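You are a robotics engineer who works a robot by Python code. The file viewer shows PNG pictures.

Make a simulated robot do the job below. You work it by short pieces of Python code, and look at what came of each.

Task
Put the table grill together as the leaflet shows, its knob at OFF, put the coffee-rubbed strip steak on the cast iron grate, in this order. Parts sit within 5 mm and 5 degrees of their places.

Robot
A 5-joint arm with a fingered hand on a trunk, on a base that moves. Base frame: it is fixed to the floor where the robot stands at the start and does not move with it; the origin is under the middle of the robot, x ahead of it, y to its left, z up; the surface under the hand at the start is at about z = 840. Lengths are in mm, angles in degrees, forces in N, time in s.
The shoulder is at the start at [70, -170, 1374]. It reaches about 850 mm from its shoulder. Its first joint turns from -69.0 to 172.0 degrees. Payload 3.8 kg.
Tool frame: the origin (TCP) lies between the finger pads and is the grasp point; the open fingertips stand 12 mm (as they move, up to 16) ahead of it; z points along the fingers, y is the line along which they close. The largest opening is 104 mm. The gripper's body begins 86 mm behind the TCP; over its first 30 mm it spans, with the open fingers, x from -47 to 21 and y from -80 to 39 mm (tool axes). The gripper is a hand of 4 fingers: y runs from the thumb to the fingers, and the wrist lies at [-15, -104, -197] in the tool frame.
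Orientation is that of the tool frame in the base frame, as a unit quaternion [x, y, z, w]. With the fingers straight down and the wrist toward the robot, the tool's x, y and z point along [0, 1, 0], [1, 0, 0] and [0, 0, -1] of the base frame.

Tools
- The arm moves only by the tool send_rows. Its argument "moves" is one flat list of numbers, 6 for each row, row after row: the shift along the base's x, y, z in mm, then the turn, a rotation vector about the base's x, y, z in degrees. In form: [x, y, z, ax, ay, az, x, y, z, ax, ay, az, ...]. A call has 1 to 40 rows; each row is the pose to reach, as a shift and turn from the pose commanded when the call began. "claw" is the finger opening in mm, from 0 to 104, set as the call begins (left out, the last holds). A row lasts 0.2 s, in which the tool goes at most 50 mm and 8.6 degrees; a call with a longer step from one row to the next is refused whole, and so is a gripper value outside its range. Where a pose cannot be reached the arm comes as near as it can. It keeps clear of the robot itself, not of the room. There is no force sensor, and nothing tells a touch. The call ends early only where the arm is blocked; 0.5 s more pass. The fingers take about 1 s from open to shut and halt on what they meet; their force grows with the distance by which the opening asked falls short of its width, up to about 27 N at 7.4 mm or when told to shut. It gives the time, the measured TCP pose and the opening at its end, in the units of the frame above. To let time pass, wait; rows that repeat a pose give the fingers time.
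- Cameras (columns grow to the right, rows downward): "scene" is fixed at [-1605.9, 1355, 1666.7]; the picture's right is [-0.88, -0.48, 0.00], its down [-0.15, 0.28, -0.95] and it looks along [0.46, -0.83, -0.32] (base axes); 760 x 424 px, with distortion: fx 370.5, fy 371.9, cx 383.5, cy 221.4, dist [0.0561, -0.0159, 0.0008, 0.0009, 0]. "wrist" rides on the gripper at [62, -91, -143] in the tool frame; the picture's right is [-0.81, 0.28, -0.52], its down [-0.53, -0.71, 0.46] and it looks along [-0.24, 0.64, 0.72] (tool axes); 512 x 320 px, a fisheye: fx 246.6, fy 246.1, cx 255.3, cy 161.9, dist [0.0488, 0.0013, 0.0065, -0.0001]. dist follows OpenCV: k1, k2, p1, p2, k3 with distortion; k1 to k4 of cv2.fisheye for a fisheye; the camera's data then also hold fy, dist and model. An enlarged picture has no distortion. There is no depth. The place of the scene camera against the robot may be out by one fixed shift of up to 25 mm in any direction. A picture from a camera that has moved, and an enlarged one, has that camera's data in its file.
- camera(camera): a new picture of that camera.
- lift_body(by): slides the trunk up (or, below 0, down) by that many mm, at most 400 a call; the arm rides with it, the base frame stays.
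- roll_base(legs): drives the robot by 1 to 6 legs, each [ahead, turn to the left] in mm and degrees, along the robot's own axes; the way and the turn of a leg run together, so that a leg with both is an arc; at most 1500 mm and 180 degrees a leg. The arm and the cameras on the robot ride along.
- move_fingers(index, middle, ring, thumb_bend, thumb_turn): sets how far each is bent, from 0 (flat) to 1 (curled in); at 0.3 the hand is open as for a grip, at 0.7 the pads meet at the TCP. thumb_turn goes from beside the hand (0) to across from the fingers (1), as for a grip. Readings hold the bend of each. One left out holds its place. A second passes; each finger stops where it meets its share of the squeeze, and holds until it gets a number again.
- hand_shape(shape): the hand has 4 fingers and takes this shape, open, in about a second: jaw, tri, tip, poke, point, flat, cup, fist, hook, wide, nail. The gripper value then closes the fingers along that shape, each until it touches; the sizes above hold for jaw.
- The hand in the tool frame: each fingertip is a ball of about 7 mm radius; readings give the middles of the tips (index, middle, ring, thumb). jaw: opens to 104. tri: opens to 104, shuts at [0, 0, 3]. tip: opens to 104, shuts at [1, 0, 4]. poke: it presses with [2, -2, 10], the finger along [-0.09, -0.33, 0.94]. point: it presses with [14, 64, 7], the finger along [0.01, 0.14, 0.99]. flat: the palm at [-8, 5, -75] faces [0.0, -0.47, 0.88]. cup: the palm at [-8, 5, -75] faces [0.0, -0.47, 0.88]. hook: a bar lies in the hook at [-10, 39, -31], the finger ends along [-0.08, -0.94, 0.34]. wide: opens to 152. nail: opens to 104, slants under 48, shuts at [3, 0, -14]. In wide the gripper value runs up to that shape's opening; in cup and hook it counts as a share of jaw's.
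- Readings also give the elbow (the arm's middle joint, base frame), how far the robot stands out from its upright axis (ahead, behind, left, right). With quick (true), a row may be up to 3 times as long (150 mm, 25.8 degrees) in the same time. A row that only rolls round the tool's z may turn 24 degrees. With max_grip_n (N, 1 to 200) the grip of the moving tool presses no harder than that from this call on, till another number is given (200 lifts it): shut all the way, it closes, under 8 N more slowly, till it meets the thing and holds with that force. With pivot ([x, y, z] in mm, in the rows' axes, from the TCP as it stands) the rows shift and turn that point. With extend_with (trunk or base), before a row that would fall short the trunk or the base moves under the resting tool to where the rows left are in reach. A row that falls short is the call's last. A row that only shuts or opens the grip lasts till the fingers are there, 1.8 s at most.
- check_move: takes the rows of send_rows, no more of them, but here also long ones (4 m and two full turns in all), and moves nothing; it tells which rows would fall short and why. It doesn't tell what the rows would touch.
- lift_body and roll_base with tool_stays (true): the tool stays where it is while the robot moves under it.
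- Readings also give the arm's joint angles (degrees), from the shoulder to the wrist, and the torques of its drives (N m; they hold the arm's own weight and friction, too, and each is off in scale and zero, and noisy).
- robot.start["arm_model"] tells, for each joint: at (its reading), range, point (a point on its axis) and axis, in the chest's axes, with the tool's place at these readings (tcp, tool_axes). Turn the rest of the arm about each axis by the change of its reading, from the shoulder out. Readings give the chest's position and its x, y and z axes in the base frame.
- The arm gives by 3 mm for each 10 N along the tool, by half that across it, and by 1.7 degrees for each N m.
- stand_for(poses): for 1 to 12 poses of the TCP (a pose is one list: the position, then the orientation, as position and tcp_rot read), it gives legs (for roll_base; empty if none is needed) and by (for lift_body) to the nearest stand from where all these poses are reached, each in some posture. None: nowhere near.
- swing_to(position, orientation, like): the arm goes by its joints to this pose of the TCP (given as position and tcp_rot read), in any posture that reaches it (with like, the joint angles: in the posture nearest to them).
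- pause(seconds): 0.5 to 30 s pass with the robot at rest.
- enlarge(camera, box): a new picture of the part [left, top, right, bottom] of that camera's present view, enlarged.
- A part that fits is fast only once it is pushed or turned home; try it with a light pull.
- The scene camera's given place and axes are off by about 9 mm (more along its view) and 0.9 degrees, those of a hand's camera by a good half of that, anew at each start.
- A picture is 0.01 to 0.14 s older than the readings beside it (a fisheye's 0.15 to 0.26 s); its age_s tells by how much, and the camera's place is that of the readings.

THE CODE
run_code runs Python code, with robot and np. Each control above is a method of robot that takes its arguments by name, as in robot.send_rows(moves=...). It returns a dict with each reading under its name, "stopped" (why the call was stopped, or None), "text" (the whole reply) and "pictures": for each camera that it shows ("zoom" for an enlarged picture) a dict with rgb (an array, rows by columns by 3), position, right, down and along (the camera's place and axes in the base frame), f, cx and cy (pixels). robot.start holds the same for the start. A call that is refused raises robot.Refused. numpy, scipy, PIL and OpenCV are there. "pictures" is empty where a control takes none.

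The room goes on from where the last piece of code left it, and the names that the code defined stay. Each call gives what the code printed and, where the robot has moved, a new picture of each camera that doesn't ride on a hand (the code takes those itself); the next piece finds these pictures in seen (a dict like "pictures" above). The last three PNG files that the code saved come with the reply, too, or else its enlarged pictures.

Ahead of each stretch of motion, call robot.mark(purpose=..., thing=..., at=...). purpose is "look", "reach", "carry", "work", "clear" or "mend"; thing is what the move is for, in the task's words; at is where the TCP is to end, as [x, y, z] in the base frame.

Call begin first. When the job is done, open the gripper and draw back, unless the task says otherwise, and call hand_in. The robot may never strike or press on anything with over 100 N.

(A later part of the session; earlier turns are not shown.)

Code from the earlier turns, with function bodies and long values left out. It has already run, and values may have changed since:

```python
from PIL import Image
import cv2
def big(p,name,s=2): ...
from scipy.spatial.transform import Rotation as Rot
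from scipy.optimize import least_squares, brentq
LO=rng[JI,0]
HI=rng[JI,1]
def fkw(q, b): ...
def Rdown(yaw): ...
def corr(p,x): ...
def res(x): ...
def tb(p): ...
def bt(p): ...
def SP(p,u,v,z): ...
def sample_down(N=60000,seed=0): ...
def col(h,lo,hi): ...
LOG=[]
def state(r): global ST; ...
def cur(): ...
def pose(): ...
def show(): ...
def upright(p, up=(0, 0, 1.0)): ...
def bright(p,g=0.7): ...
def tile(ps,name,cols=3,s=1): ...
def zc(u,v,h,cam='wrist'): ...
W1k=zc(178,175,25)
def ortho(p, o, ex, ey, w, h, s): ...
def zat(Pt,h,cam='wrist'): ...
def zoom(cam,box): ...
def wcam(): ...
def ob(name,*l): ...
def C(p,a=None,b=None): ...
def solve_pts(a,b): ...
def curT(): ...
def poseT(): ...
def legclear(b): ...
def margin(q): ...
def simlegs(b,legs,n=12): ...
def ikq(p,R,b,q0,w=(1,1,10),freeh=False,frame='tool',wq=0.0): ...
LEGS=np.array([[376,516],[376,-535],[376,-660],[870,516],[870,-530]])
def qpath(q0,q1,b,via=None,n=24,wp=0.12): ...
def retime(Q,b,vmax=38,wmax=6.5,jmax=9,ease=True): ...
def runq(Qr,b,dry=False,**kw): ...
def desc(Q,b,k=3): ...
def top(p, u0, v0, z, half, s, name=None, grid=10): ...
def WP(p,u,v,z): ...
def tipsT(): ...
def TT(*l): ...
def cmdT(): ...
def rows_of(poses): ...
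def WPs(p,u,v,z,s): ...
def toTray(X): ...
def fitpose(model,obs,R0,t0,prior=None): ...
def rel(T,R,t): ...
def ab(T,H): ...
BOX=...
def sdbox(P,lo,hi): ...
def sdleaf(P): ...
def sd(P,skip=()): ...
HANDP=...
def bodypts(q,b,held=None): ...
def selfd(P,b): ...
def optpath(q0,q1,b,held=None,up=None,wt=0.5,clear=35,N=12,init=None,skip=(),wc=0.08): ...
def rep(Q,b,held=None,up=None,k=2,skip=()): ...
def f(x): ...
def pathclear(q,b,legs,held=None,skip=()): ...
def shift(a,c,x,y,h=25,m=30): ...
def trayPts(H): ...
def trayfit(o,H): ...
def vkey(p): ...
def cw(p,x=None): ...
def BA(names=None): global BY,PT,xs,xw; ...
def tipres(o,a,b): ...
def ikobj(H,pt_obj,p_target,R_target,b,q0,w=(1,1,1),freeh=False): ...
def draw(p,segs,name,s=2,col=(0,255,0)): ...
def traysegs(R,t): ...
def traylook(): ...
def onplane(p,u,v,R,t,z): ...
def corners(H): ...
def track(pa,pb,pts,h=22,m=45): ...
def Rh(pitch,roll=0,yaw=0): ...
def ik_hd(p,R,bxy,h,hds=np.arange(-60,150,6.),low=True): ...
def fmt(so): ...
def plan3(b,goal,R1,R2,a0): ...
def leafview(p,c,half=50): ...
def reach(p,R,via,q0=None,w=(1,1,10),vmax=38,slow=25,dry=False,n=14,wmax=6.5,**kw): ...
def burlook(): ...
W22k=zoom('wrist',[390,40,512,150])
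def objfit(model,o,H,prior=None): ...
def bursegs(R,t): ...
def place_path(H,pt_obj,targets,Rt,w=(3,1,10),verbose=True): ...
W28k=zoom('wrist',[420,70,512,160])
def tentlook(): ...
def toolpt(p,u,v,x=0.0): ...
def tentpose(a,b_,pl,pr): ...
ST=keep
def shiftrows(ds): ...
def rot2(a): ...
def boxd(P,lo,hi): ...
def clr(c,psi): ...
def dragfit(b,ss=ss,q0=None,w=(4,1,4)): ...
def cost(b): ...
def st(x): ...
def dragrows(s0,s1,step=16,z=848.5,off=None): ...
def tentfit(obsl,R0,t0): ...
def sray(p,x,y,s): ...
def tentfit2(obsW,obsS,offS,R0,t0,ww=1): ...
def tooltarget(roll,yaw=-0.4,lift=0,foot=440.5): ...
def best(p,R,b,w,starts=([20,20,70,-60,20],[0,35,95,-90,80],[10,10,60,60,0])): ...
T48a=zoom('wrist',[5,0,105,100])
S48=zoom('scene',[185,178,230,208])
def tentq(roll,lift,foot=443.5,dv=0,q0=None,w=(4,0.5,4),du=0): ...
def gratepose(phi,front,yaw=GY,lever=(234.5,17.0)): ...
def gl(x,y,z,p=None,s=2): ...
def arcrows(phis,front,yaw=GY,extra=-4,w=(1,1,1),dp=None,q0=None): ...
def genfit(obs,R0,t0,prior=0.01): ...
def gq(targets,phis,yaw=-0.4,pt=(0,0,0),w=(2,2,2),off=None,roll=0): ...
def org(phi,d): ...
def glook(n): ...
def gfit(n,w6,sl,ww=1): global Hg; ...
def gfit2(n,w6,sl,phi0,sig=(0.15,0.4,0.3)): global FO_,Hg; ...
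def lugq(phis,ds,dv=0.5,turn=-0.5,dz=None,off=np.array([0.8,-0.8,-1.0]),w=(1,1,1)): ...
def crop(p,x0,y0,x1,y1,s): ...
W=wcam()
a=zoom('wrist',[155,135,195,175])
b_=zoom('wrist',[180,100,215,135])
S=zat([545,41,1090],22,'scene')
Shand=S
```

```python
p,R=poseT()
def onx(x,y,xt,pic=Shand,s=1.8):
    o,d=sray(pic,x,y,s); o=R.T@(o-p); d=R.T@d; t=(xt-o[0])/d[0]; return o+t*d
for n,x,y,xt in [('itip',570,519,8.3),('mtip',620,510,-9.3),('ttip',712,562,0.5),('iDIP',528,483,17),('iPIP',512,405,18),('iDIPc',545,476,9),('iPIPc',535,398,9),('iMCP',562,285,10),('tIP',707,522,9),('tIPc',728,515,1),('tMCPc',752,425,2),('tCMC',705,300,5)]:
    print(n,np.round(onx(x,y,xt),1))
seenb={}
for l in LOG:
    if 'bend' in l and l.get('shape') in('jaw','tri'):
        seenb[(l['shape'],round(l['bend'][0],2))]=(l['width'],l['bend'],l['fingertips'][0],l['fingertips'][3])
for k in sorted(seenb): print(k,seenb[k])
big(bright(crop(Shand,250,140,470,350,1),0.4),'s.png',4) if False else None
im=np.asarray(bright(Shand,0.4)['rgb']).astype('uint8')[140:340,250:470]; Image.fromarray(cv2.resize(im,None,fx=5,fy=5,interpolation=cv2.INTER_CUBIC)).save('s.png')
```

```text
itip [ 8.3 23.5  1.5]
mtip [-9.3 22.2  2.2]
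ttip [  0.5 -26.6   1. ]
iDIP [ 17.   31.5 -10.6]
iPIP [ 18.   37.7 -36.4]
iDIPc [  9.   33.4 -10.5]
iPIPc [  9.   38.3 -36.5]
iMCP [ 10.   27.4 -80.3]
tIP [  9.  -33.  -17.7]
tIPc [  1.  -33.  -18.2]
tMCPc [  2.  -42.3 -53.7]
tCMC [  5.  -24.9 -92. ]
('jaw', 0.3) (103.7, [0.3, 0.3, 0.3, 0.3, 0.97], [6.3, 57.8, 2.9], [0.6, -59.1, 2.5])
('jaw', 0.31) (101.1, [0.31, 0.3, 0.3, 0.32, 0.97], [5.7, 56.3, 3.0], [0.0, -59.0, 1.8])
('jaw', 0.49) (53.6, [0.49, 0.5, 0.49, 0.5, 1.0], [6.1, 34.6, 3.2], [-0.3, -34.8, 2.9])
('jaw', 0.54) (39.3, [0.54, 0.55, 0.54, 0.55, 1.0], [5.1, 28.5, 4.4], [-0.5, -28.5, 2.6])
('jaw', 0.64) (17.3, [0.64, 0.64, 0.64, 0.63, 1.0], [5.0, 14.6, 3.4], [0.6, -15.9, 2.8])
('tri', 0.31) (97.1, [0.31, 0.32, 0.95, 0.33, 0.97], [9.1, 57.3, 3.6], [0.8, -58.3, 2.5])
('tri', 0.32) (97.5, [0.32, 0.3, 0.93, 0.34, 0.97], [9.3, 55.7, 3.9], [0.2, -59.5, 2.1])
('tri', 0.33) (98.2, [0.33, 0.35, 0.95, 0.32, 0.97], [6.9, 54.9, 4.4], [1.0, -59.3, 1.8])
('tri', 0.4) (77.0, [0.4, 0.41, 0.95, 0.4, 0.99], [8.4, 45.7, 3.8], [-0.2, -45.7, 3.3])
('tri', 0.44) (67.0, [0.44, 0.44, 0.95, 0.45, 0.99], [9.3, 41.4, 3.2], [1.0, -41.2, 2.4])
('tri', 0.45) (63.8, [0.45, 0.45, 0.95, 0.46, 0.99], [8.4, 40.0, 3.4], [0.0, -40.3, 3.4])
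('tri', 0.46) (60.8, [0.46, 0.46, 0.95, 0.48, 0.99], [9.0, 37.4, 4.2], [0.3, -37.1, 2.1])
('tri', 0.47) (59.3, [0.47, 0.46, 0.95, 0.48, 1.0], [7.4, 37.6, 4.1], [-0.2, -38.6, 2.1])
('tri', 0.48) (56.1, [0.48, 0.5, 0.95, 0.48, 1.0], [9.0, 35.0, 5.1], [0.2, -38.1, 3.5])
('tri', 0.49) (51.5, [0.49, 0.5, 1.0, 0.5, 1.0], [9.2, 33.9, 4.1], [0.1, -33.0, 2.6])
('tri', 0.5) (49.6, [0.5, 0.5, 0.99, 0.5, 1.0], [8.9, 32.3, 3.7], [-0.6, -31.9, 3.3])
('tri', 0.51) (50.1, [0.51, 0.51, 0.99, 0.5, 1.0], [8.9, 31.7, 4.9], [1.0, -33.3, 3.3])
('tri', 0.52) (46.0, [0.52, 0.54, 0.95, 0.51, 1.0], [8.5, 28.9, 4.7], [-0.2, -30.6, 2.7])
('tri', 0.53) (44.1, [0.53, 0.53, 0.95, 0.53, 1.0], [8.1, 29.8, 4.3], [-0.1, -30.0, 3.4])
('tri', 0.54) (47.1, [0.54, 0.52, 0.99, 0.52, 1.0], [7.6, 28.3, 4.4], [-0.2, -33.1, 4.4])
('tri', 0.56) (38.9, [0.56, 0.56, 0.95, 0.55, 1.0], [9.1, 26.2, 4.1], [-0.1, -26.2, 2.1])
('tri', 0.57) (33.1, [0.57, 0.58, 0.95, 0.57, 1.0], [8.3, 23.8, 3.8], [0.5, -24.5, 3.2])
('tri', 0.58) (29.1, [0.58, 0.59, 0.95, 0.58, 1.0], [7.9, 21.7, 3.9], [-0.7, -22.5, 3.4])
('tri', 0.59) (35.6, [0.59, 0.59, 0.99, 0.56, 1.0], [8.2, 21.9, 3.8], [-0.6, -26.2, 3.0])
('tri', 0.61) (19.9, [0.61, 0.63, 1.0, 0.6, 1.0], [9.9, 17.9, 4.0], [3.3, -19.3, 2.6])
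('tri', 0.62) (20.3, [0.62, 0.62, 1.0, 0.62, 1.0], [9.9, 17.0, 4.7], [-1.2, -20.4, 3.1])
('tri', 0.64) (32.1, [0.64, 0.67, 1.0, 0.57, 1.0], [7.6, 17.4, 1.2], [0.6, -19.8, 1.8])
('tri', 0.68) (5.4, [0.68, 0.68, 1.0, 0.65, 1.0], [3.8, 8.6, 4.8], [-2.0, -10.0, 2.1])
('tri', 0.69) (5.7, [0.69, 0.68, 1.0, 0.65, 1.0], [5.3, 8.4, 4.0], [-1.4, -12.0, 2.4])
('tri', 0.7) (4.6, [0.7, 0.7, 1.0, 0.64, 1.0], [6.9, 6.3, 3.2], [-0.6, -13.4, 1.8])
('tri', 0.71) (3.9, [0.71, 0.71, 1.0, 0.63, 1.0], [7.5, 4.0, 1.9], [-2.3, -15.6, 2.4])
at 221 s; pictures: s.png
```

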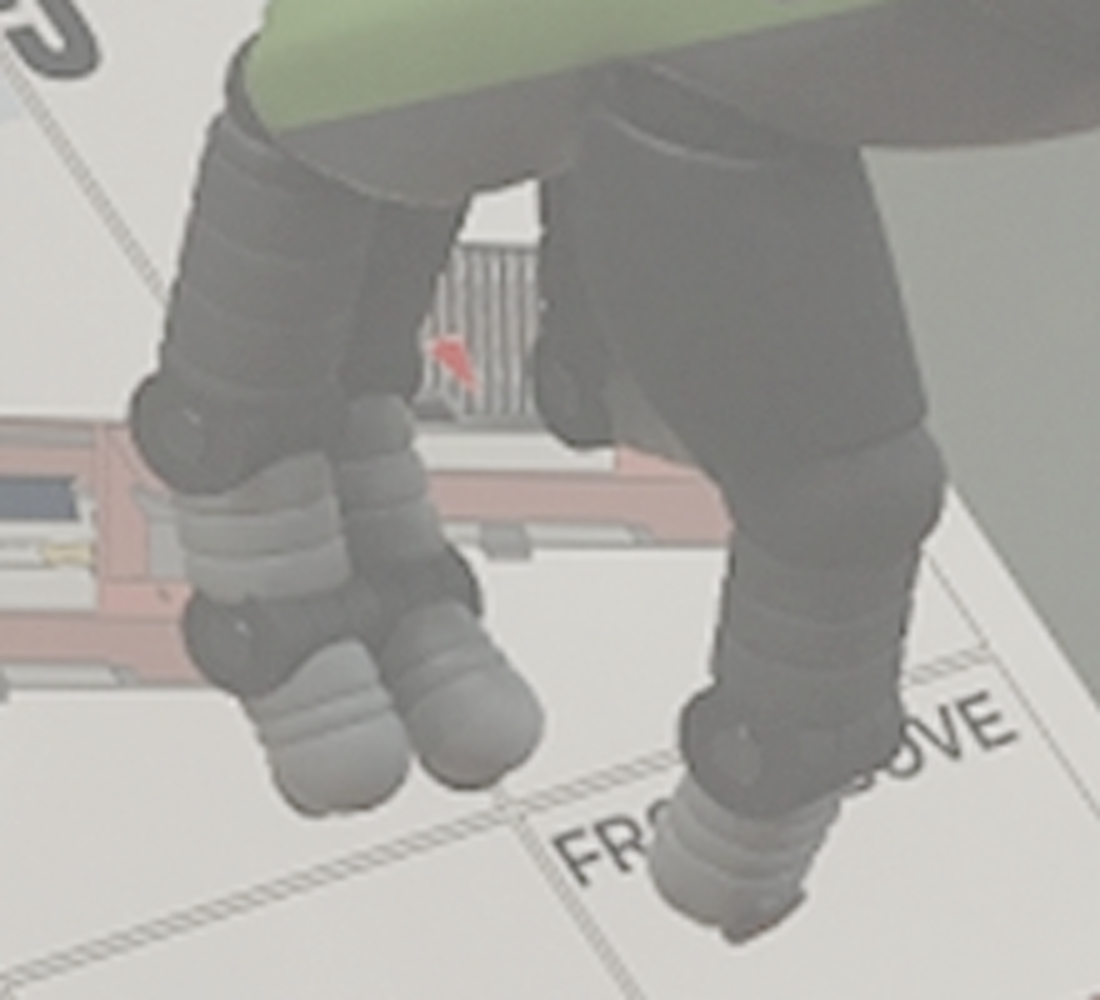

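```python
BOX.pop('grate',None)
print(LO,HI); print(HANDP); print(LEGS)
def solve(res,uv,starts,hd0,h0,hdw=0.0,hw=0.0):
    "res(p,R)->residual; free: q, heading, h"
    out=[]
    for q0 in starts:
        def f(x):
            p,R,_,_=fkw(x[:5],[uv[0],uv[1],x[5],x[6]]); return np.r_[res(p,R),(x[5]-hd0)*hdw,(x[6]-h0)*hw]
        s=least_squares(f,np.r_[np.clip(q0,LO+3.1,HI-3.1),hd0,h0],bounds=(np.r_[LO+3,-180,1050],np.r_[HI-3,180,1480]))
        b=[uv[0],uv[1],s.x[5],s.x[6]]; p,R,_,_=fkw(s.x[:5],b)
        out.append((np.linalg.norm(res(p,R)),s.x[:5],b,p,R,s.cost))
    return sorted(out,key=lambda o:o[5])
def resPose(pt,Rt,w=(1,1,1)):
    return lambda p,R: np.r_[(p-np.array(pt,float)),Rot.from_matrix(R@Rt.T).as_rotvec(degrees=True)*np.array(w)]
def resCanPick(p,R): return np.r_[p+R@np.array([0,0,17.5])-np.array([842,-531,932.]),R[:2,0]*57.3,(R[2,0]<0)*100]
def clr(q,b,held=None,skip=()):
    P,p,R=bodypts(q,b,held); return (sd(P[:,:3],skip)-P[:,3]).min(),(selfd(P[:,:3],b)-P[:,3]).min()
for uv in [(0,-344),(30,-344),(60,-290),(100,-250),(100,-200),(0,-450),(-20,-550)]:
    A=solve(resCanPick,uv,[[40,10,40,0,80],[40,10,40,0,-80]],0,1250,0.01,0.003)[0]
    B=solve(resPose([490,-156.5,936],Rdown(90)),uv,[[20,30,70,-60,20],[0,35,95,-90,80]],80,1370,0.01,0.003)[0]
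    print(uv,'spin clr %.0f'%min(legclear([*uv,h]) for h in range(-20,100,5)))
    for n,o in (('A',A),('B',B)): print('  ',n,'err %.1f'%o[0],np.round(o[1]),np.round(o[2][2:]),'zyaw %.0f'%np.degrees(np.arctan2(o[4][1,2],o[4][0,2])),np.round(clr(o[1],o[2],skip=('can','body') if n=='B' else ('can',))))
```

```text
[ -66.  -23.    2. -115. -172.] [170. 147. 144. 115. 172.]
[[   0.   35.    0.    8.]
 [   0.  -35.    0.    8.]
 [ -27.   35.    0.    8.]
 [ -10.   52.  -45.   16.]
 [ -35.   52.  -45.   14.]
 [   0.  -45.  -35.   12.]
 [ -12.   15.  -90.   35.]
 [ -12.  -40. -100.   40.]
 [  62.  -91. -143.   25.]
 [ -15.  -75. -155.   42.]
 [ -15. -104. -197.   45.]]
[[ 376  516]
 [ 376 -535]
 [ 376 -660]
 [ 870  516]
 [ 870 -530]]
(0, -344) spin clr 44
   A err 0.0 [53.  6. 11. 26. 94.] [   2. 1245.] zyaw 34 [  9. 182.]
   B err 14.3 [  28.  -20.  101. -110.  -59.] [  22. 1265.] zyaw -62 [72. 48.]
(30, -344) spin clr 17
   A err 0.0 [39.  5. 39. 12. 94.] [   0. 1250.] zyaw 34 [  9. 131.]
   B err 13.3 [  23.  -20.  108. -112.  -59.] [  25. 1271.] zyaw -62 [71. 24.]
(60, -290) spin clr 22
   A err 0.0 [31. 10. 51.  7. 99.] [  -0. 1250.] zyaw 32 [  2. 120.]
   B err 14.1 [  14.  -20.  114. -112.  -65.] [  21. 1308.] zyaw -67 [72. -7.]
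(100, -250) spin clr 18
   A err 0.0 [ 23.  15.  63.   3. 104.] [  -0. 1250.] zyaw 31 [ -0. 121.]
   B err 14.7 [   4.  -20.  121. -112.  -69.] [  20. 1334.] zyaw -72 [73. -2.]
(100, -200) spin clr 56
   A err 0.0 [ 25.  20.  58.   6. 108.] [  -0. 1250.] zyaw 29 [ -6. 143.]
   B err 16.1 [   4.  -20.  117. -112.  -77.] [  13. 1357.] zyaw -78 [74. -1.]
(0, -450) spin clr 8
   A err 0.0 [53. -0. 11. 26. 90.] [   3. 1244.] zyaw 40 [ 29. 170.]
   B err 0.0 [-53.  94. 105.  -9.  86.] [  80. 1370.] zyaw 85 [ 66. 279.]
(-20, -550) spin clr 18
   A err 0.0 [56.  2. 11. 24. 91.] [  11. 1225.] zyaw 47 [ 29. 179.]
   B err 0.0 [-53.  98.  93.  -2.  97.] [  89. 1355.] zyaw -16 [ 66. 344.]
at 221 s; pictures: none, as the robot has not moved
```

```python
STARTS=[[20,30,70,-60,20],[0,35,95,-90,80],[-53,94,105,-9,86],[-20,60,90,-20,50],[10,10,60,60,0],[-30,40,100,-10,30],[0,60,100,30,60],[20,20,70,-60,-20],[0,60,70,-60,120],[30,30,70,-100,-90]]
def allsol(res,uv,hds,tol=1.0,starts=STARTS,skip=(),held=None,show_=True):
    S=[]
    for hd in hds:
        for o in solve(res,uv,starts,hd,1350):
            if o[0]<tol and not any(np.abs(o[1]-s[1]).max()<6 and abs(o[2][2]-s[2][2])<4 for s in S): S.append(o)
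    if show_:
        for o in S: print('   err %.1f'%o[0],np.round(o[1]).astype(int),'hd %.0f h %.0f'%tuple(o[2][2:]),'clr',np.round(clr(o[1],o[2],held,skip)),'E',np.round(fkw(o[1],o[2])[2]))
    return S
for uv in [(0,-344),(0,-450),(60,-290),(100,-200),(-50,-500),(-100,-600),(0,-650)]:
    print(uv,'spin clr %.0f'%min(legclear([*uv,h]) for h in range(-20,100,5)))
    allsol(resPose([490,-156.5,936],Rdown(90)),uv,[50,80,110],tol=3,skip=('can','body'))
```

```text
(0, -344) spin clr 44
   err 0.0 [-55  66  93   1  61] hd 84 h 1472 clr [ 66. 294.] E [ 475. -418. 1369.]
   err 0.0 [-52 103 114  -8  82] hd 64 h 1337 clr [ 66. 238.] E [ 514. -433. 1360.]
   err 0.0 [-55  80 103  -4  69] hd 76 h 1419 clr [ 66. 269.] E [ 498. -430. 1363.]
   err 0.0 [-54  94 110  -7  76] hd 68 h 1371 clr [ 66. 246.] E [ 511. -434. 1360.]
(0, -450) spin clr 8
   err 0.0 [-51  65  86   0  70] hd 96 h 1479 clr [ 66. 291.] E [ 477. -423. 1366.]
   err 0.0 [-48 117 112  -8 101] hd 69 h 1280 clr [ 66. 265.] E [ 514. -431. 1362.]
   err 0.0 [-52  99 107  -9  89] hd 77 h 1350 clr [ 66. 274.] E [ 521. -432. 1360.]
   err 0.0 [-53  89 103  -8  83] hd 82 h 1386 clr [ 66. 284.] E [ 515. -433. 1360.]
(60, -290) spin clr 22
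   err 0.0 [-53 104 127 -17  77] hd 56 h 1323 clr [ 66. 170.] E [ 560. -439. 1349.]
   err 0.0 [-57  59 103  -6  51] hd 80 h 1480 clr [ 66. 247.] E [ 504. -431. 1362.]
   err 0.0 [-57  84 120 -15  64] hd 66 h 1389 clr [ 66. 190.] E [ 546. -446. 1346.]
   err 0.0 [-50 112 130 -17  83] hd 53 h 1292 clr [ 66. 165.] E [ 558. -435. 1353.]
(100, -200) spin clr 56
   err 0.0 [-62  58 110  -5  41] hd 70 h 1471 clr [ 66. 200.] E [ 503. -430. 1363.]
   err 0.0 [-46 121 139 -15  80] hd 37 h 1252 clr [ 66. 125.] E [ 550. -437. 1353.]
   err 0.0 [-60  89 128 -16  56] hd 52 h 1370 clr [ 66. 154.] E [ 548. -452. 1340.]
   err 0.0 [-58  97 132 -18  62] hd 48 h 1343 clr [ 66. 144.] E [ 556. -451. 1340.]
   err 0.0 [-63  68 117 -10  45] hd 63 h 1436 clr [ 66. 197.] E [ 520. -444. 1352.]
   err 0.0 [-40 128 141 -12  86] hd 34 h 1218 clr [ 66. 123.] E [ 534. -433. 1358.]
(-50, -500) spin clr 49
   err 0.0 [-50  65  68  13  76] hd 104 h 1479 clr [ 66. 290.] E [ 417. -405. 1363.]
   err 0.0 [-47 124  99   5 108] hd 70 h 1238 clr [ 66. 306.] E [ 453. -443. 1346.]
   err 0.0 [-53  83  84   5  84] hd 92 h 1410 clr [ 66. 335.] E [ 453. -426. 1360.]
   err 0.0 [-52  74  77   8  80] hd 98 h 1443 clr [ 66. 315.] E [ 439. -418. 1361.]
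   err 0.0 [-52 102  94   2  95] hd 81 h 1337 clr [ 66. 342.] E [ 467. -434. 1357.]
   err 0.0 [-53  91  89   3  89] hd 87 h 1378 clr [ 66. 351.] E [ 463. -430. 1359.]
(-100, -600) spin clr 102
   err 0.0 [-49  67  42  31  88] hd 117 h 1429 clr [ 66. 297.] E [ 335. -394. 1320.]
   err 0.0 [-49 124  77  21 115] hd 79 h 1200 clr [ 66. 305.] E [ 387. -458. 1302.]
   err 0.0 [-45  59  25  41  86] hd 125 h 1442 clr [ 66. 272.] E [ 296. -365. 1297.]
   err 0.0 [-52  76  54  24  92] hd 109 h 1401 clr [ 66. 321.] E [ 363. -413. 1329.]
   err 0.0 [-53 106  73  17 105] hd 90 h 1293 clr [ 66. 338.] E [ 397. -442. 1325.]
   err 0.0 [-53  86  63  20  96] hd 102 h 1367 clr [ 66. 343.] E [ 383. -426. 1331.]
   err 0.0 [-47  62  32  37  86] hd 122 h 1440 clr [ 66. 282.] E [ 313. -377. 1309.]
(0, -650) spin clr 1
   err 0.0 [-47  63  56  13  88] hd 122 h 1478 clr [ 66. 285.] E [ 412. -420. 1351.]
   err 0.0 [-50 127  91   4 122] hd 84 h 1235 clr [ 66. 300.] E [ 464. -451. 1342.]
   err 0.0 [-52  78  73   4  96] hd 112 h 1419 clr [ 66. 326.] E [ 454. -434. 1354.]
   err 0.0 [-51  71  66   8  92] hd 116 h 1445 clr [ 66. 309.] E [ 439. -430. 1353.]
   err 0.0 [-53 114  89   1 115] hd 91 h 1293 clr [ 66. 325.] E [ 476. -442. 1351.]
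   err 0.0 [-54 102  85   0 108] hd 98 h 1338 clr [ 66. 344.] E [ 477. -439. 1354.]
at 221 s; pictures: none, as the robot has not moved
```

```python
def fam(res,uv,hds,starts,tol=1.0,skip=(),held=None,h0=1350):
    for hd in hds:
        o=solve(res,uv,starts,hd,h0,hdw=3.0)[0]
        if o[0]<tol: print('   err %.1f'%o[0],np.round(o[1]).astype(int),'hd %.0f h %.0f'%tuple(o[2][2:]),'clr',np.round(clr(o[1],o[2],held,skip)),'E',np.round(fkw(o[1],o[2])[2]).astype(int),'zy %.0f'%np.degrees(np.arctan2(o[4][1,2],o[4][0,2])))
for uv in [(0,-344),(30,-330),(70,-260)]:
    print(uv,'spin clr %.0f'%min(legclear([*uv,h]) for h in range(-20,100,5)))
    print(' can'); fam(resCanPick,uv,range(-10,70,10),[[40,10,40,0,90],[20,40,60,0,120],[30,30,70,-30,120]],skip=('can',))
    print(' cover'); fam(resPose([853,-375,858],Rdown(0)),uv,range(0,80,10),[[20,20,70,-60,20],[30,40,40,-40,50],[0,60,60,-60,80]],tol=4)
```

```text
(0, -344) spin clr 44
 can
   err 0.0 [52 -6 31  6 86] hd -10 h 1161 clr [  3. 158.] E [ 327 -536  978] zy 32
   err 0.0 [43  5 47  0 94] hd 0 h 1172 clr [  7. 146.] E [ 322 -543  945] zy 34
   err 0.0 [ 40  16  33  16 102] hd 10 h 1253 clr [ 19. 168.] E [ 344 -550 1022] zy 37
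   err 0.0 [ 28  31  50   9 117] hd 20 h 1227 clr [ 29. 198.] E [ 335 -586  982] zy 42
   err 0.0 [ 23  40  35  26 127] hd 30 h 1264 clr [ 29. 236.] E [ 367 -582 1038] zy 49
   err 0.0 [ 12  56  31  39 144] hd 40 h 1216 clr [ 29. 292.] E [ 394 -600 1034] zy 61
   err 0.0 [ 10  64   9  59 152] hd 50 h 1182 clr [ 29. 316.] E [ 444 -552 1039] zy 67
 cover
   err 3.1 [ 79  13  17 -58   8] hd 20 h 1082 clr [  6. 229.] E [ 461 -437 1049] zy 57
   err 0.6 [ 73  23   5 -42  10] hd 30 h 1204 clr [  7. 249.] E [ 477 -416 1138] zy -91
(30, -330) spin clr 24
 can
   err 0.0 [42 -5 49 -1 86] hd -10 h 1169 clr [ -3. 124.] E [ 321 -521  940] zy 31
   err 0.0 [36  7 54  0 95] hd 0 h 1201 clr [  5. 125.] E [ 322 -539  946] zy 33
   err 0.0 [ 30  19  52   7 106] hd 10 h 1243 clr [ 21. 152.] E [ 330 -561  979] zy 37
   err 0.0 [ 23  32  49  15 119] hd 20 h 1263 clr [ 29. 196.] E [ 345 -585 1007] zy 44
   err 0.0 [ 11  49  51  23 137] hd 30 h 1225 clr [ 29. 266.] E [ 365 -626 1010] zy 55
   err 0.0 [  2  65  37  48 155] hd 40 h 1155 clr [ 29. 319.] E [ 418 -628 1014] zy 72
   err 0.0 [  8  65   5  68 154] hd 50 h 1179 clr [ 29. 318.] E [ 471 -545 1039] zy 72
 cover
   err 0.0 [ 62  13  39 -65  10] hd 20 h 1155 clr [  7. 217.] E [ 468 -434 1028] zy 13
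   err 1.9 [ 63  22   5 -33  14] hd 30 h 1300 clr [  7. 235.] E [ 493 -406 1181] zy -78
(70, -260) spin clr 33
 can
   err 0.0 [40  1 33 17 91] hd -10 h 1271 clr [-10. 125.] E [ 346 -485 1029] zy 27
   err 0.0 [ 29  13  56   4 102] hd 0 h 1240 clr [ -1. 126.] E [ 326 -508  966] zy 30
   err 0.0 [ 27  23  38  23 111] hd 10 h 1309 clr [ 16. 166.] E [ 358 -518 1045] zy 36
   err 0.0 [ 19  36  37  30 123] hd 20 h 1306 clr [ 29. 212.] E [ 374 -540 1056] zy 44
   err 0.0 [  1  63  49  39 153] hd 30 h 1160 clr [ 29. 314.] E [ 395 -618 1008] zy 65
   err 0.0 [  6  61  16  63 150] hd 40 h 1213 clr [ 29. 307.] E [ 457 -542 1050] zy 67
 cover
   err 2.2 [ 75  -3   5 -43   2] hd 0 h 1191 clr [  6. 200.] E [ 476 -413 1132] zy 95
   err 0.1 [ 66   7   5 -34   5] hd 10 h 1286 clr [  7. 212.] E [ 490 -400 1175] zy -86
   err 3.0 [ 59  16   5 -28  10] hd 20 h 1345 clr [  7. 215.] E [ 502 -383 1201] zy -80
   err 3.9 [-63  79  57  -3 139] hd 70 h 1319 clr [  5. 324.] E [ 551 -407 1263] zy 43
at 221 s; pictures: none, as the robot has not moved
```

```python
import time
ST2=[[20,30,70,-60,20],[0,35,95,-90,80],[-53,94,105,-9,86],[-20,60,90,-20,50],[10,10,60,60,0],[-40,90,60,-20,140],[-50,60,120,0,0],[0,60,100,30,-60]]
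def scanyaw(pt,uv,yaws,skip=(),tol=2.0):
    for y in yaws:
        S=[]
        for hd in (y-10,y+40,y+90):
            hd=(hd+180)%360-180
            for o in solve(resPose(pt,Rdown(y)),uv,ST2,hd*0.99,1350):
                if o[0]<tol: S.append((min(clr(o[1],o[2],None,skip)[1],120)+min(np.minimum(o[1]-LO,HI-o[1]).min(),20)*3,o))
        if S:
            o=max(S,key=lambda s:s[0])[1]; print(' yaw',y,'err %.1f'%o[0],np.round(o[1]).astype(int),'hd %.0f h %.0f'%tuple(o[2][2:]),'clr',np.round(clr(o[1],o[2],None,skip)),'n',len(S))
        else: print(' yaw',y,'-')
t0=time.time()
uv=(50,-275)
print('pick'); scanyaw([642,38,853],uv,[-45,-30,-15,0,30,60,90,120],skip=('can',))
print('place'); scanyaw([363,-164,957],uv,[90,105,120,135,150,180,210,240],skip=('can',))
print(time.time()-t0)
```

```text
pick
 yaw -45 err 0.0 [ 16  35  60 -95 113] hd 83 h 1380 clr [-29. 208.] n 23
 yaw -30 err 0.0 [ 11  35  40 -67 110] hd 91 h 1479 clr [-29. 207.] n 23
 yaw -15 err 0.0 [  5  37  78 -86  91] hd 80 h 1360 clr [-29. 216.] n 24
 yaw 0 err 0.0 [  5  36  85 -81  75] hd 76 h 1339 clr [-29. 210.] n 21
 yaw 30 err 0.0 [ 17  18  70 -55  29] hd 59 h 1388 clr [-27. 123.] n 24
 yaw 60 err 0.0 [-36  48  41  10  85] hd 111 h 1476 clr [-11. 233.] n 17
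 yaw 90 err 0.0 [-42  49  23  44  71] hd 119 h 1425 clr [  2. 239.] n 14
 yaw 120 err 0.0 [-48 117  76  44  80] hd 73 h 1140 clr [  2. 318.] n 14
place
 yaw 90 err 0.0 [-61  44 122 -21  34] hd 78 h 1480 clr [  7. 141.] n 12
 yaw 105 err 0.0 [-63  83 138 -25  49] hd 65 h 1376 clr [  7. 113.] n 9
 yaw 120 err 0.0 [-60 107 140 -16  53] hd 58 h 1337 clr [  7. 122.] n 8
 yaw 135 err 0.0 [-59 117 136  -5  49] hd 57 h 1330 clr [  7. 117.] n 9
 yaw 150 err 0.0 [-54 131 135   7  47] hd 54 h 1294 clr [  7. 113.] n 4
 yaw 180 err 0.0 [-62 142 128  19  28] hd 58 h 1325 clr [  7. 100.] n 6
 yaw 210 -
 yaw 240 -
16.84119415283203
at 221 s; pictures: none, as the robot has not moved
```

```python
L6=zoom('wrist',[135,120,190,175]); L7=zoom('wrist',[180,145,235,200]); L8=zoom('wrist',[215,160,285,230])
def rectleaf(pic,s=4,n=(420,330),c=None):
    return None
big(bright(L6,0.8),'a.png',3); big(bright(L7,0.8),'b.png',3)
q,b=curT()
for R1,R2 in [(0,0),(60,60),(100,60),(120,100)]:
    legs=plan3(b,[50,-275,20],R1,R2,[-80,400]); print(np.round(legs)); pathclear(q,b,legs)
for uv in [(50,-275)]:
    print(uv,'spin clr %.0f'%min(legclear([*uv,h]) for h in range(-20,100,5)))
    print(' can'); fam(resCanPick,uv,range(10,40,5),[[40,10,40,0,90],[20,40,60,0,120],[30,30,70,-30,120]],skip=('can',))
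    print(' cover'); fam(resPose([853,-375,858],Rh(-10)),uv,range(0,40,5),[[20,20,70,-60,20],[30,40,40,-40,50],[0,60,60,-60,80]],tol=4)
```

```text
[[  0. -72.]
 [494.   0.]
 [  0.  92.]]
leg clear 47 arm clear 29 at step 36 end [  50. -275.   20.] base u range -103 50
[[ 92. -88.]
 [358.   0.]
 [113. 108.]]
leg clear 47 arm clear 29 at step 36 end [  50. -275.   20.] base u range -103 50
[[166. -95.]
 [300.   0.]
 [121. 115.]]
leg clear 47 arm clear 29 at step 36 end [  50. -275.   20.] base u range -103 50
[[ 244. -117.]
 [ 177.    0.]
 [ 238.  136.]]
leg clear 47 arm clear 29 at step 36 end [  50. -275.   20.] base u range -103 50
(50, -275) spin clr 39
 can
   err 0.0 [ 30  22  38  20 109] hd 10 h 1292 clr [ 15. 166.] E [ 352 -523 1036] zy 35
   err 0.0 [ 20  33  59   8 120] hd 15 h 1233 clr [ 29. 199.] E [ 332 -565  975] zy 39
   err 0.0 [ 20  36  43  22 123] hd 20 h 1278 clr [ 29. 213.] E [ 356 -555 1030] zy 43
   err 0.0 [ 18  41  36  31 128] hd 25 h 1288 clr [ 29. 233.] E [ 376 -553 1052] zy 47
   err 0.0 [  7  55  46  32 144] hd 30 h 1210 clr [ 29. 289.] E [ 379 -602 1020] zy 58
   err 0.0 [  5  60  36  45 150] hd 35 h 1197 clr [ 29. 305.] E [ 408 -589 1029] zy 64
 cover
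   err 3.4 [ 71  -4   5 -29   2] hd 0 h 1214 clr [  1. 205.] E [ 450 -422 1131] zy 16
   err 2.3 [ 61   1  52 -66   3] hd 5 h 1088 clr [  1. 193.] E [ 445 -418  949] zy 11
   err 0.5 [ 58   7  60 -71   6] hd 10 h 1081 clr [ -5. 195.] E [ 453 -418  928] zy 2
   err 0.0 [ 50  11  28 -32  10] hd 15 h 1307 clr [  1. 183.] E [ 444 -411 1116] zy 0
   err 0.5 [ 57  15   5 -16  11] hd 20 h 1345 clr [  1. 209.] E [ 477 -395 1189] zy -2
   err 1.5 [ 53  20   5 -14  15] hd 25 h 1365 clr [  1. 212.] E [ 482 -387 1198] zy -7
   err 2.4 [ 50  24   5 -11  19] hd 30 h 1382 clr [  0. 216.] E [ 486 -378 1204] zy -10
   err 3.3 [46 28  5 -9 23] hd 35 h 1397 clr [  0. 221.] E [ 489 -370 1210] zy -12
at 221 s; pictures: a.png, b.png
```

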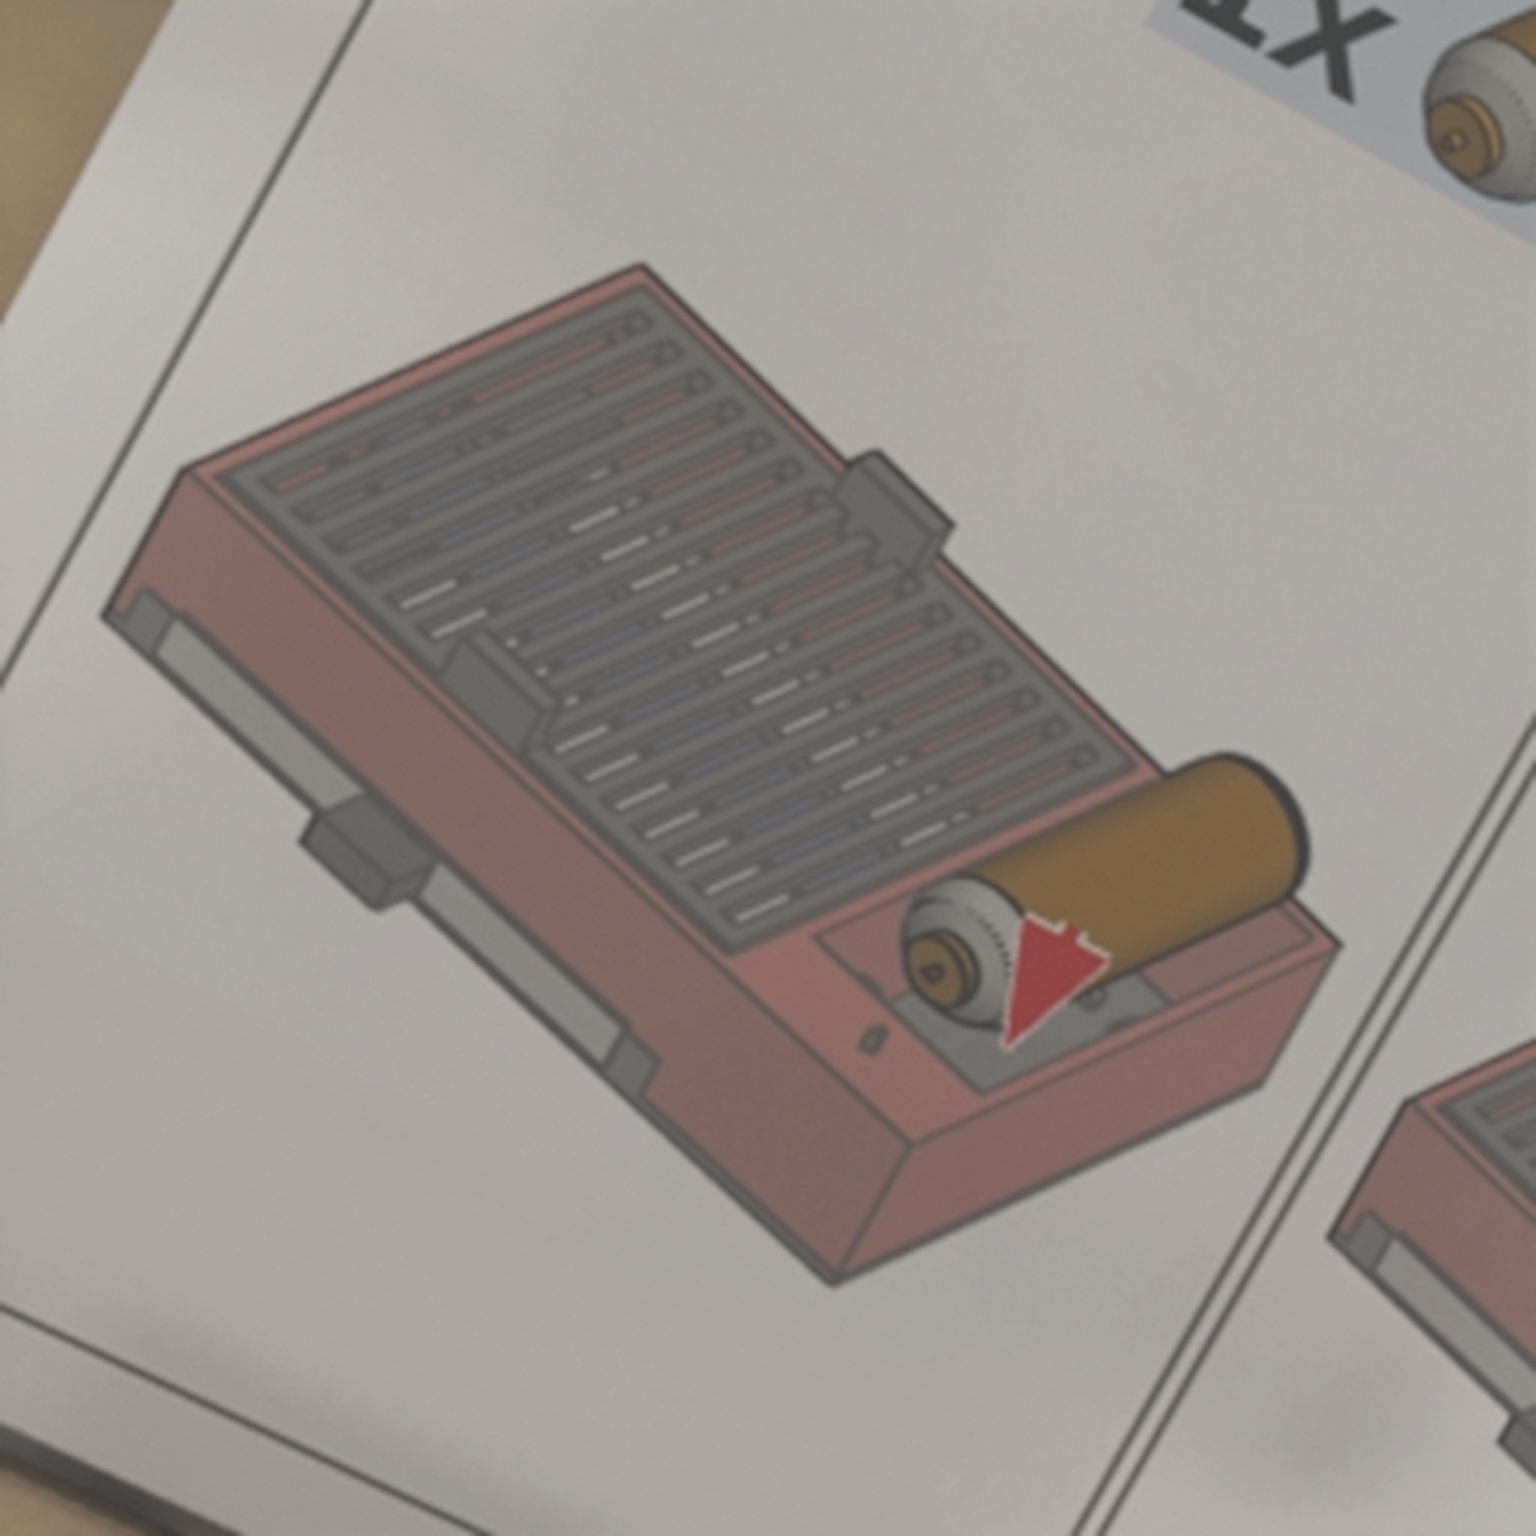

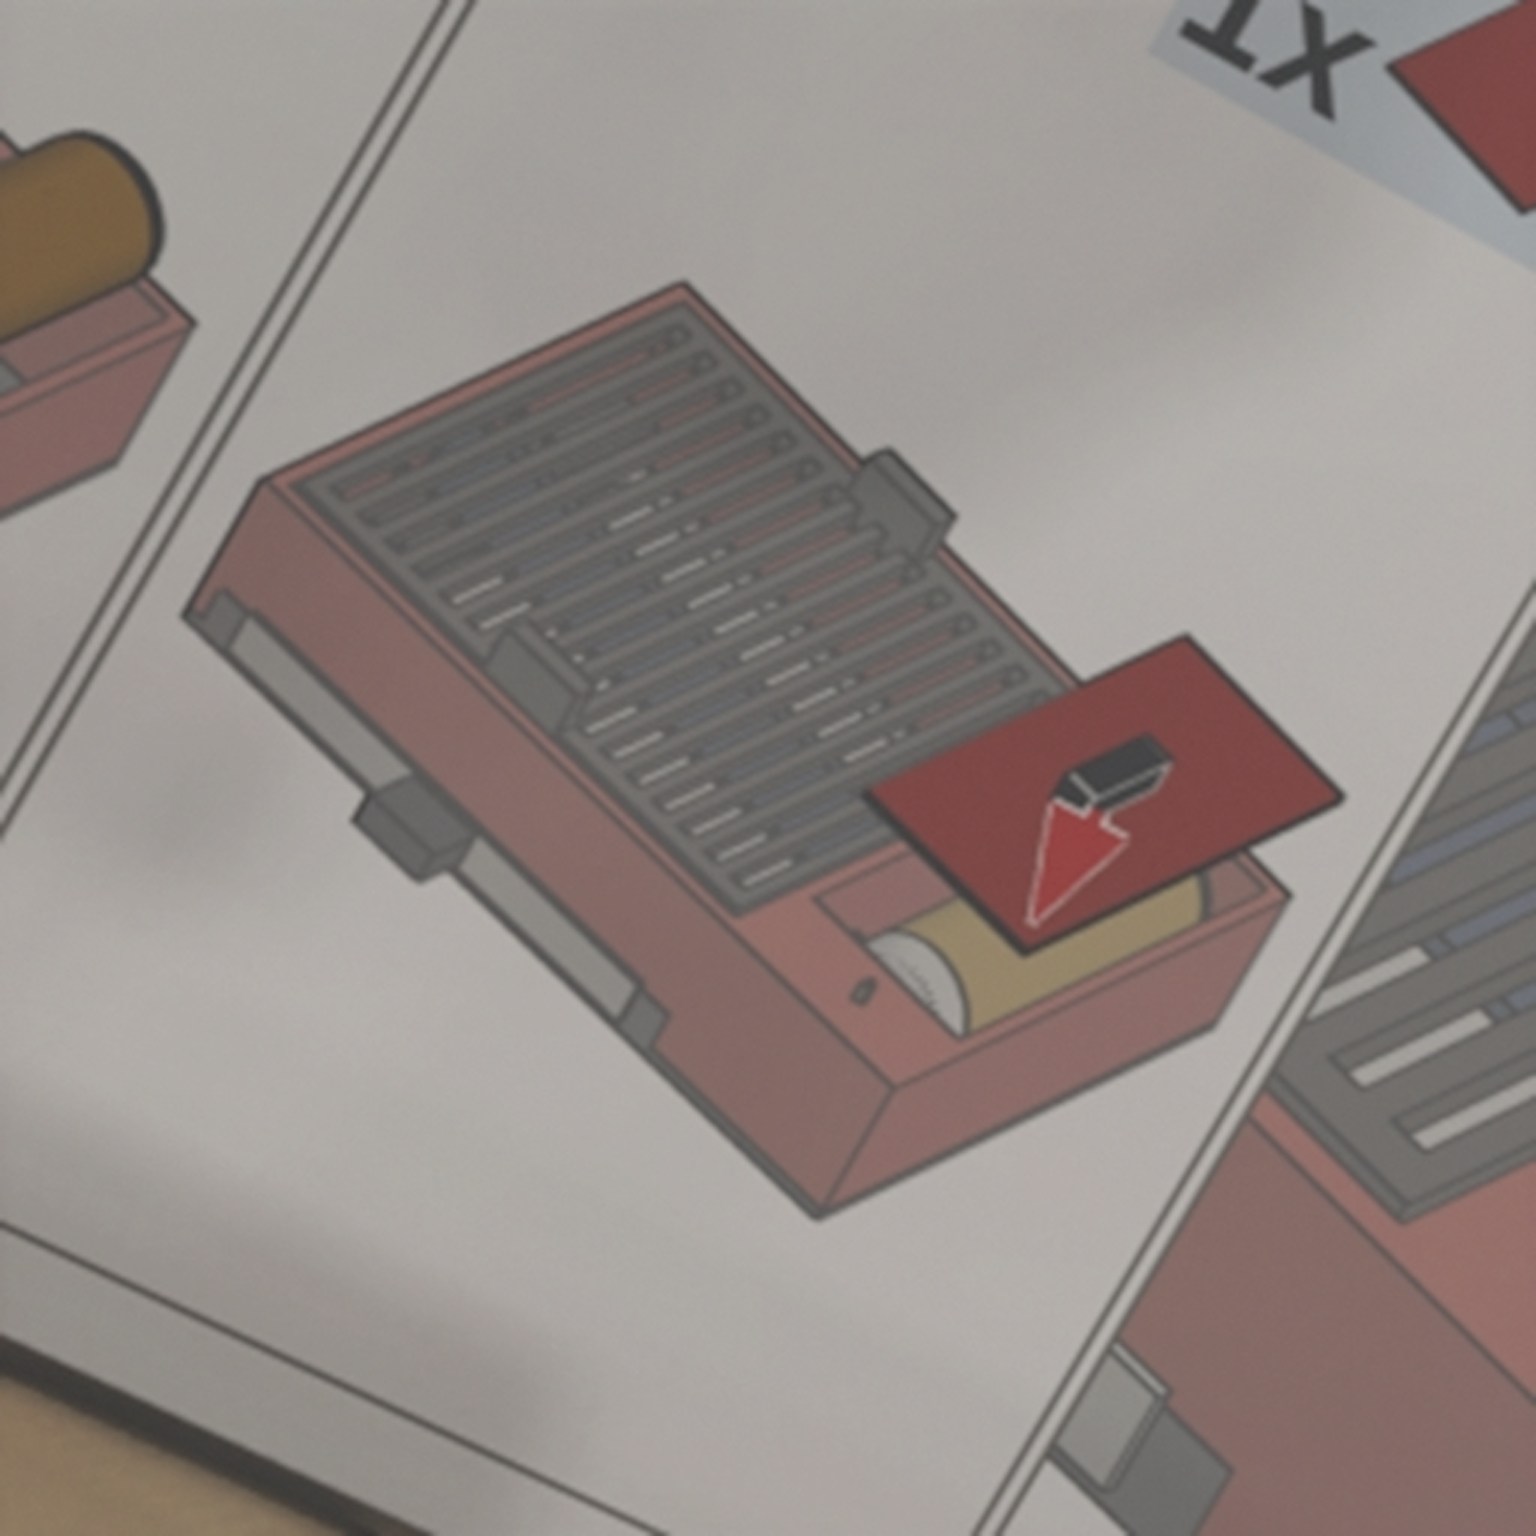

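```python
def dlt(X,x):
    X=np.array(X,float);x=np.array(x,float); m=X.mean(0); Xn=(X-m)/200
    # ortho drawing on a plane, seen in perspective: affine camera + homography (denominator depends on the drawing's 2 coords)
    A=np.linalg.lstsq(np.c_[Xn,np.ones(len(X))],x,rcond=None)[0]
    def mk(z):
        def P(Y):
            y=np.c_[(np.atleast_2d(Y)-m)/200,np.ones(len(np.atleast_2d(Y)))]@z[:8].reshape(4,2)
            return 768+(y-768)/(1+(y-768)@z[8:]*1e-4)[:,None]
        return P
    s=least_squares(lambda z:(mk(z)(X)-x).ravel(),np.r_[A.ravel(),0,0]); print('res',np.round(s.fun,1)); return mk(s.x)
zt,zb=940.4,850
Xb=[(340,186,zt),(599,186,zt),(599,-210,zt),(340,-210,zt),(340,186,zb),(340,-210,zb),(599,-210,zb)]
P6=dlt(Xb,[(185,469),(641,266),(1339,944),(912,1145),(105,617),(833,1283),(1261,1085)])
P7=dlt(Xb,[(262,483),(684,284),(1289,895),(893,1088),(185,615),(818,1218),(1213,1027)])
def inv(P,x,fix):
    idx=[i for i in range(3) if i not in fix]
    def mk(z):
        Y=np.zeros(3); Y[idx]=z
        for k,v in fix.items(): Y[k]=v
        return Y
    return mk(least_squares(lambda z:P(mk(z))[0]-x,np.array([470,-150,940.])[idx]).x)
for n,x in [('bayFL',(815,937)),('bayFR',(981,1092)),('bayBR',(1313,938)),('spindle',(868,1050))]: print(n,inv(P6,x,{2:zt}))
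for n,x in [('bayFL',(815,899)),('bayFR',(960,1039)),('bayBR',(1265,889)),('spindle',(859,1000))]: print(n,inv(P7,x,{2:zt}))
for n,x in [('tip',(931,972)),('collar',(937,970)),('arrow tip',(1006,1047)),('arrow start',(1072,928))]: print(n,inv(P6,x,{1:-157}))
for zc in (1000,1010,1020):
    print(zc,[np.round(inv(P7,x,{2:zc})[:2]).tolist() for x in [(866,794),(1186,636),(1342,796),(1025,950)]])
print(inv(P7,(1031,924),{1:-157}))
big(bright(W22k,0.7),'a.png',1.5); big(bright(S48,0.7),'b.png',1.5); big(bright(W28k,0.7),'c.png',1.5)
```

```text
res [ 0.3 -0.1 -0.1 -0.1  0.3  1.1 -0.5 -0.9 -0.2  0.2  0.4  0.8 -0.2 -1. ]
res [ 0.7 -2.5 -0.6  0.5  0.1  1.5 -0.1  0.7 -0.1  2.1 -0.5 -0.2  0.6 -2. ]
bayFL [ 390.  -107.6  940.4]
bayFR [ 390.3 -201.9  940.4]
bayBR [ 591.2 -202.   940.4]
spindle [ 363.  -163.3  940.4]
bayFL [ 390.7 -107.7  940.4]
bayFR [ 391.2 -202.2  940.4]
bayBR [ 591.6 -201.2  940.4]
spindle [ 364.9 -162.5  940.4]
tip [ 392.1 -157.   969.3]
collar [ 396.1 -157.   968.6]
arrow tip [ 486.8 -157.   874.1]
arrow start [ 486.2 -157.   951. ]
1000 [[399.0, -100.0], [607.0, -98.0], [607.0, -204.0], [399.0, -204.0]]
1010 [[389.0, -104.0], [597.0, -102.0], [597.0, -208.0], [389.0, -209.0]]
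1020 [[379.0, -109.0], [587.0, -107.0], [587.0, -213.0], [379.0, -213.0]]
[ 491.7 -157.   921.8]
at 221 s; pictures: a.png, b.png, c.png
```

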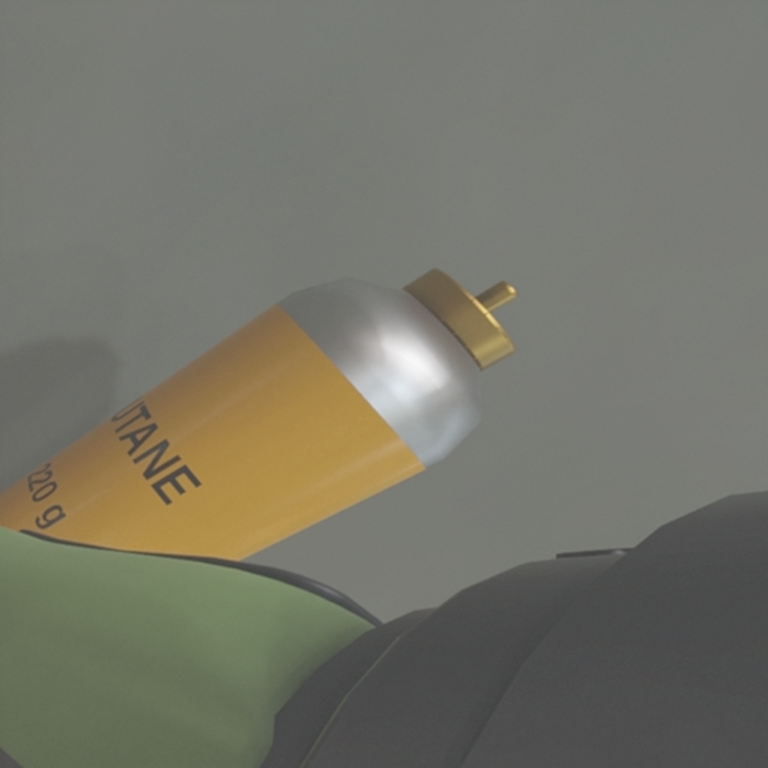

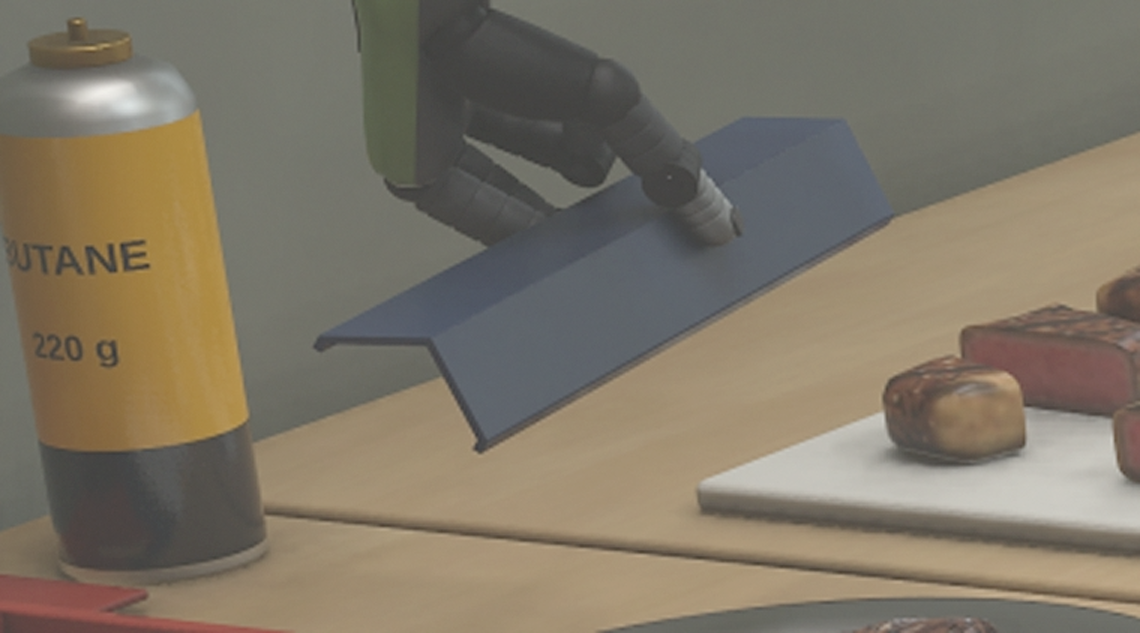

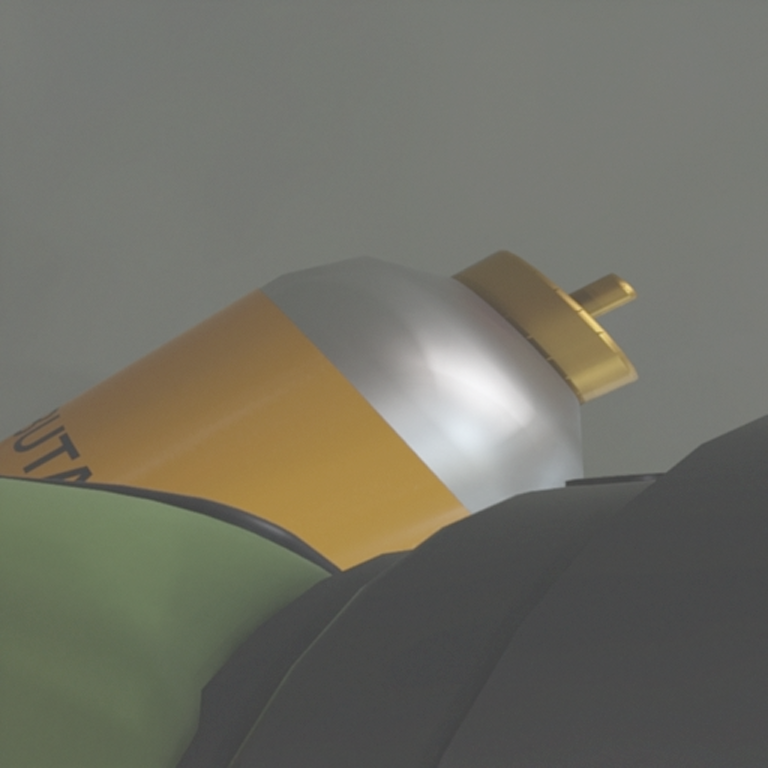

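```python
CAN=np.array([842,-531,932.]); ZOFF=19.5
def resCan(back=0,dz=0,can=None):
    return lambda p,R: np.r_[p+R@np.array([0,0,ZOFF+back])-(CAN if can is None else can)-[0,0,dz],R[:2,0]*57.3,(R[2,0]<0)*100]
def ikres(res,b,q0):
    s=least_squares(lambda x:res(*fkw(x,b)[:2]),np.clip(q0,LO+1.1,HI-1.1),bounds=(LO+1,HI-1)); return s.x,np.linalg.norm(s.fun)
bg=[50,-275,18,1265]
qg,e=ikres(resCan(),bg,[20,35,45,20,122]); print(qg,e)
pg,Rg=fkw(qg,bg)[:2]; print(pg,Rg[:,2])
for back in (30,60,90,120):
    qq,e=ikres(resCan(back),bg,qg); p_,R_=fkw(qq,bg)[:2]; print(back,np.round(qq),round(e,1),np.round(p_),np.round(R_[:,2],2),np.round(clr(qq,bg,skip=('can',))))
qpre,_=ikres(resCan(115),bg,qg)
q,b=curT()
Q=retime(optpath(q,qpre,b,clear=50),b,vmax=40,wmax=7.5,jmax=12); rep(Q,b); runq(Q,b,dry=True)
legs=plan3(b,[50,-275,18],60,60,[-80,400]); print(np.round(legs)); pathclear(qpre,b,legs)
```

```text
[ 19.8  34.6  49.1  17.4 122.3] 1.4487071777976367e-12
[ 827.5 -544.   932. ] [0.7 0.7 0. ]
30 [ 15.  38.  52.  19. 127.] 0.0 [ 806. -565.  932.] [0.7 0.7 0. ] [ 29. 221.]
60 [ 11.  41.  53.  23. 130.] 0.0 [ 786. -588.  932.] [0.7 0.7 0. ] [ 29. 236.]
90 [  8.  44.  52.  27. 134.] 0.0 [ 768. -611.  932.] [0.7 0.7 0. ] [ 29. 249.]
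120 [  6.  47.  49.  32. 137.] 0.0 [ 750. -636.  932.] [0.7 0.8 0. ] [ 29. 260.]
[25, 2, 76, -48, 7] [576, 28, 1035] clr 75(1) self 68 tilt 16
[23, 7, 74, -38, 23] [584, -25, 1032] clr 69(1) self 82 tilt 25
[20, 13, 71, -27, 40] [584, -80, 1034] clr 69(1) self 104 tilt 35
[17, 19, 68, -16, 58] [577, -139, 1042] clr 77(1) self 131 tilt 46
[15, 26, 64, -3, 78] [558, -199, 1057] clr 94(1) self 163 tilt 58
[12, 34, 60, 9, 99] [529, -260, 1080] clr 119(7) self 198 tilt 71
[9, 41, 54, 22, 120] [490, -319, 1109] clr 158(9) self 234 tilt 82
[6, 47, 50, 32, 136] [457, -360, 1135] clr 197(7) self 258 tilt 90
15 rows: every row is in reach
[[ 92. -88.]
 [358.   0.]
 [111. 106.]]
leg clear 52 arm clear 105 at step 36 end [  50. -275.   18.] base u range -103 50
at 221 s; pictures: scene
```

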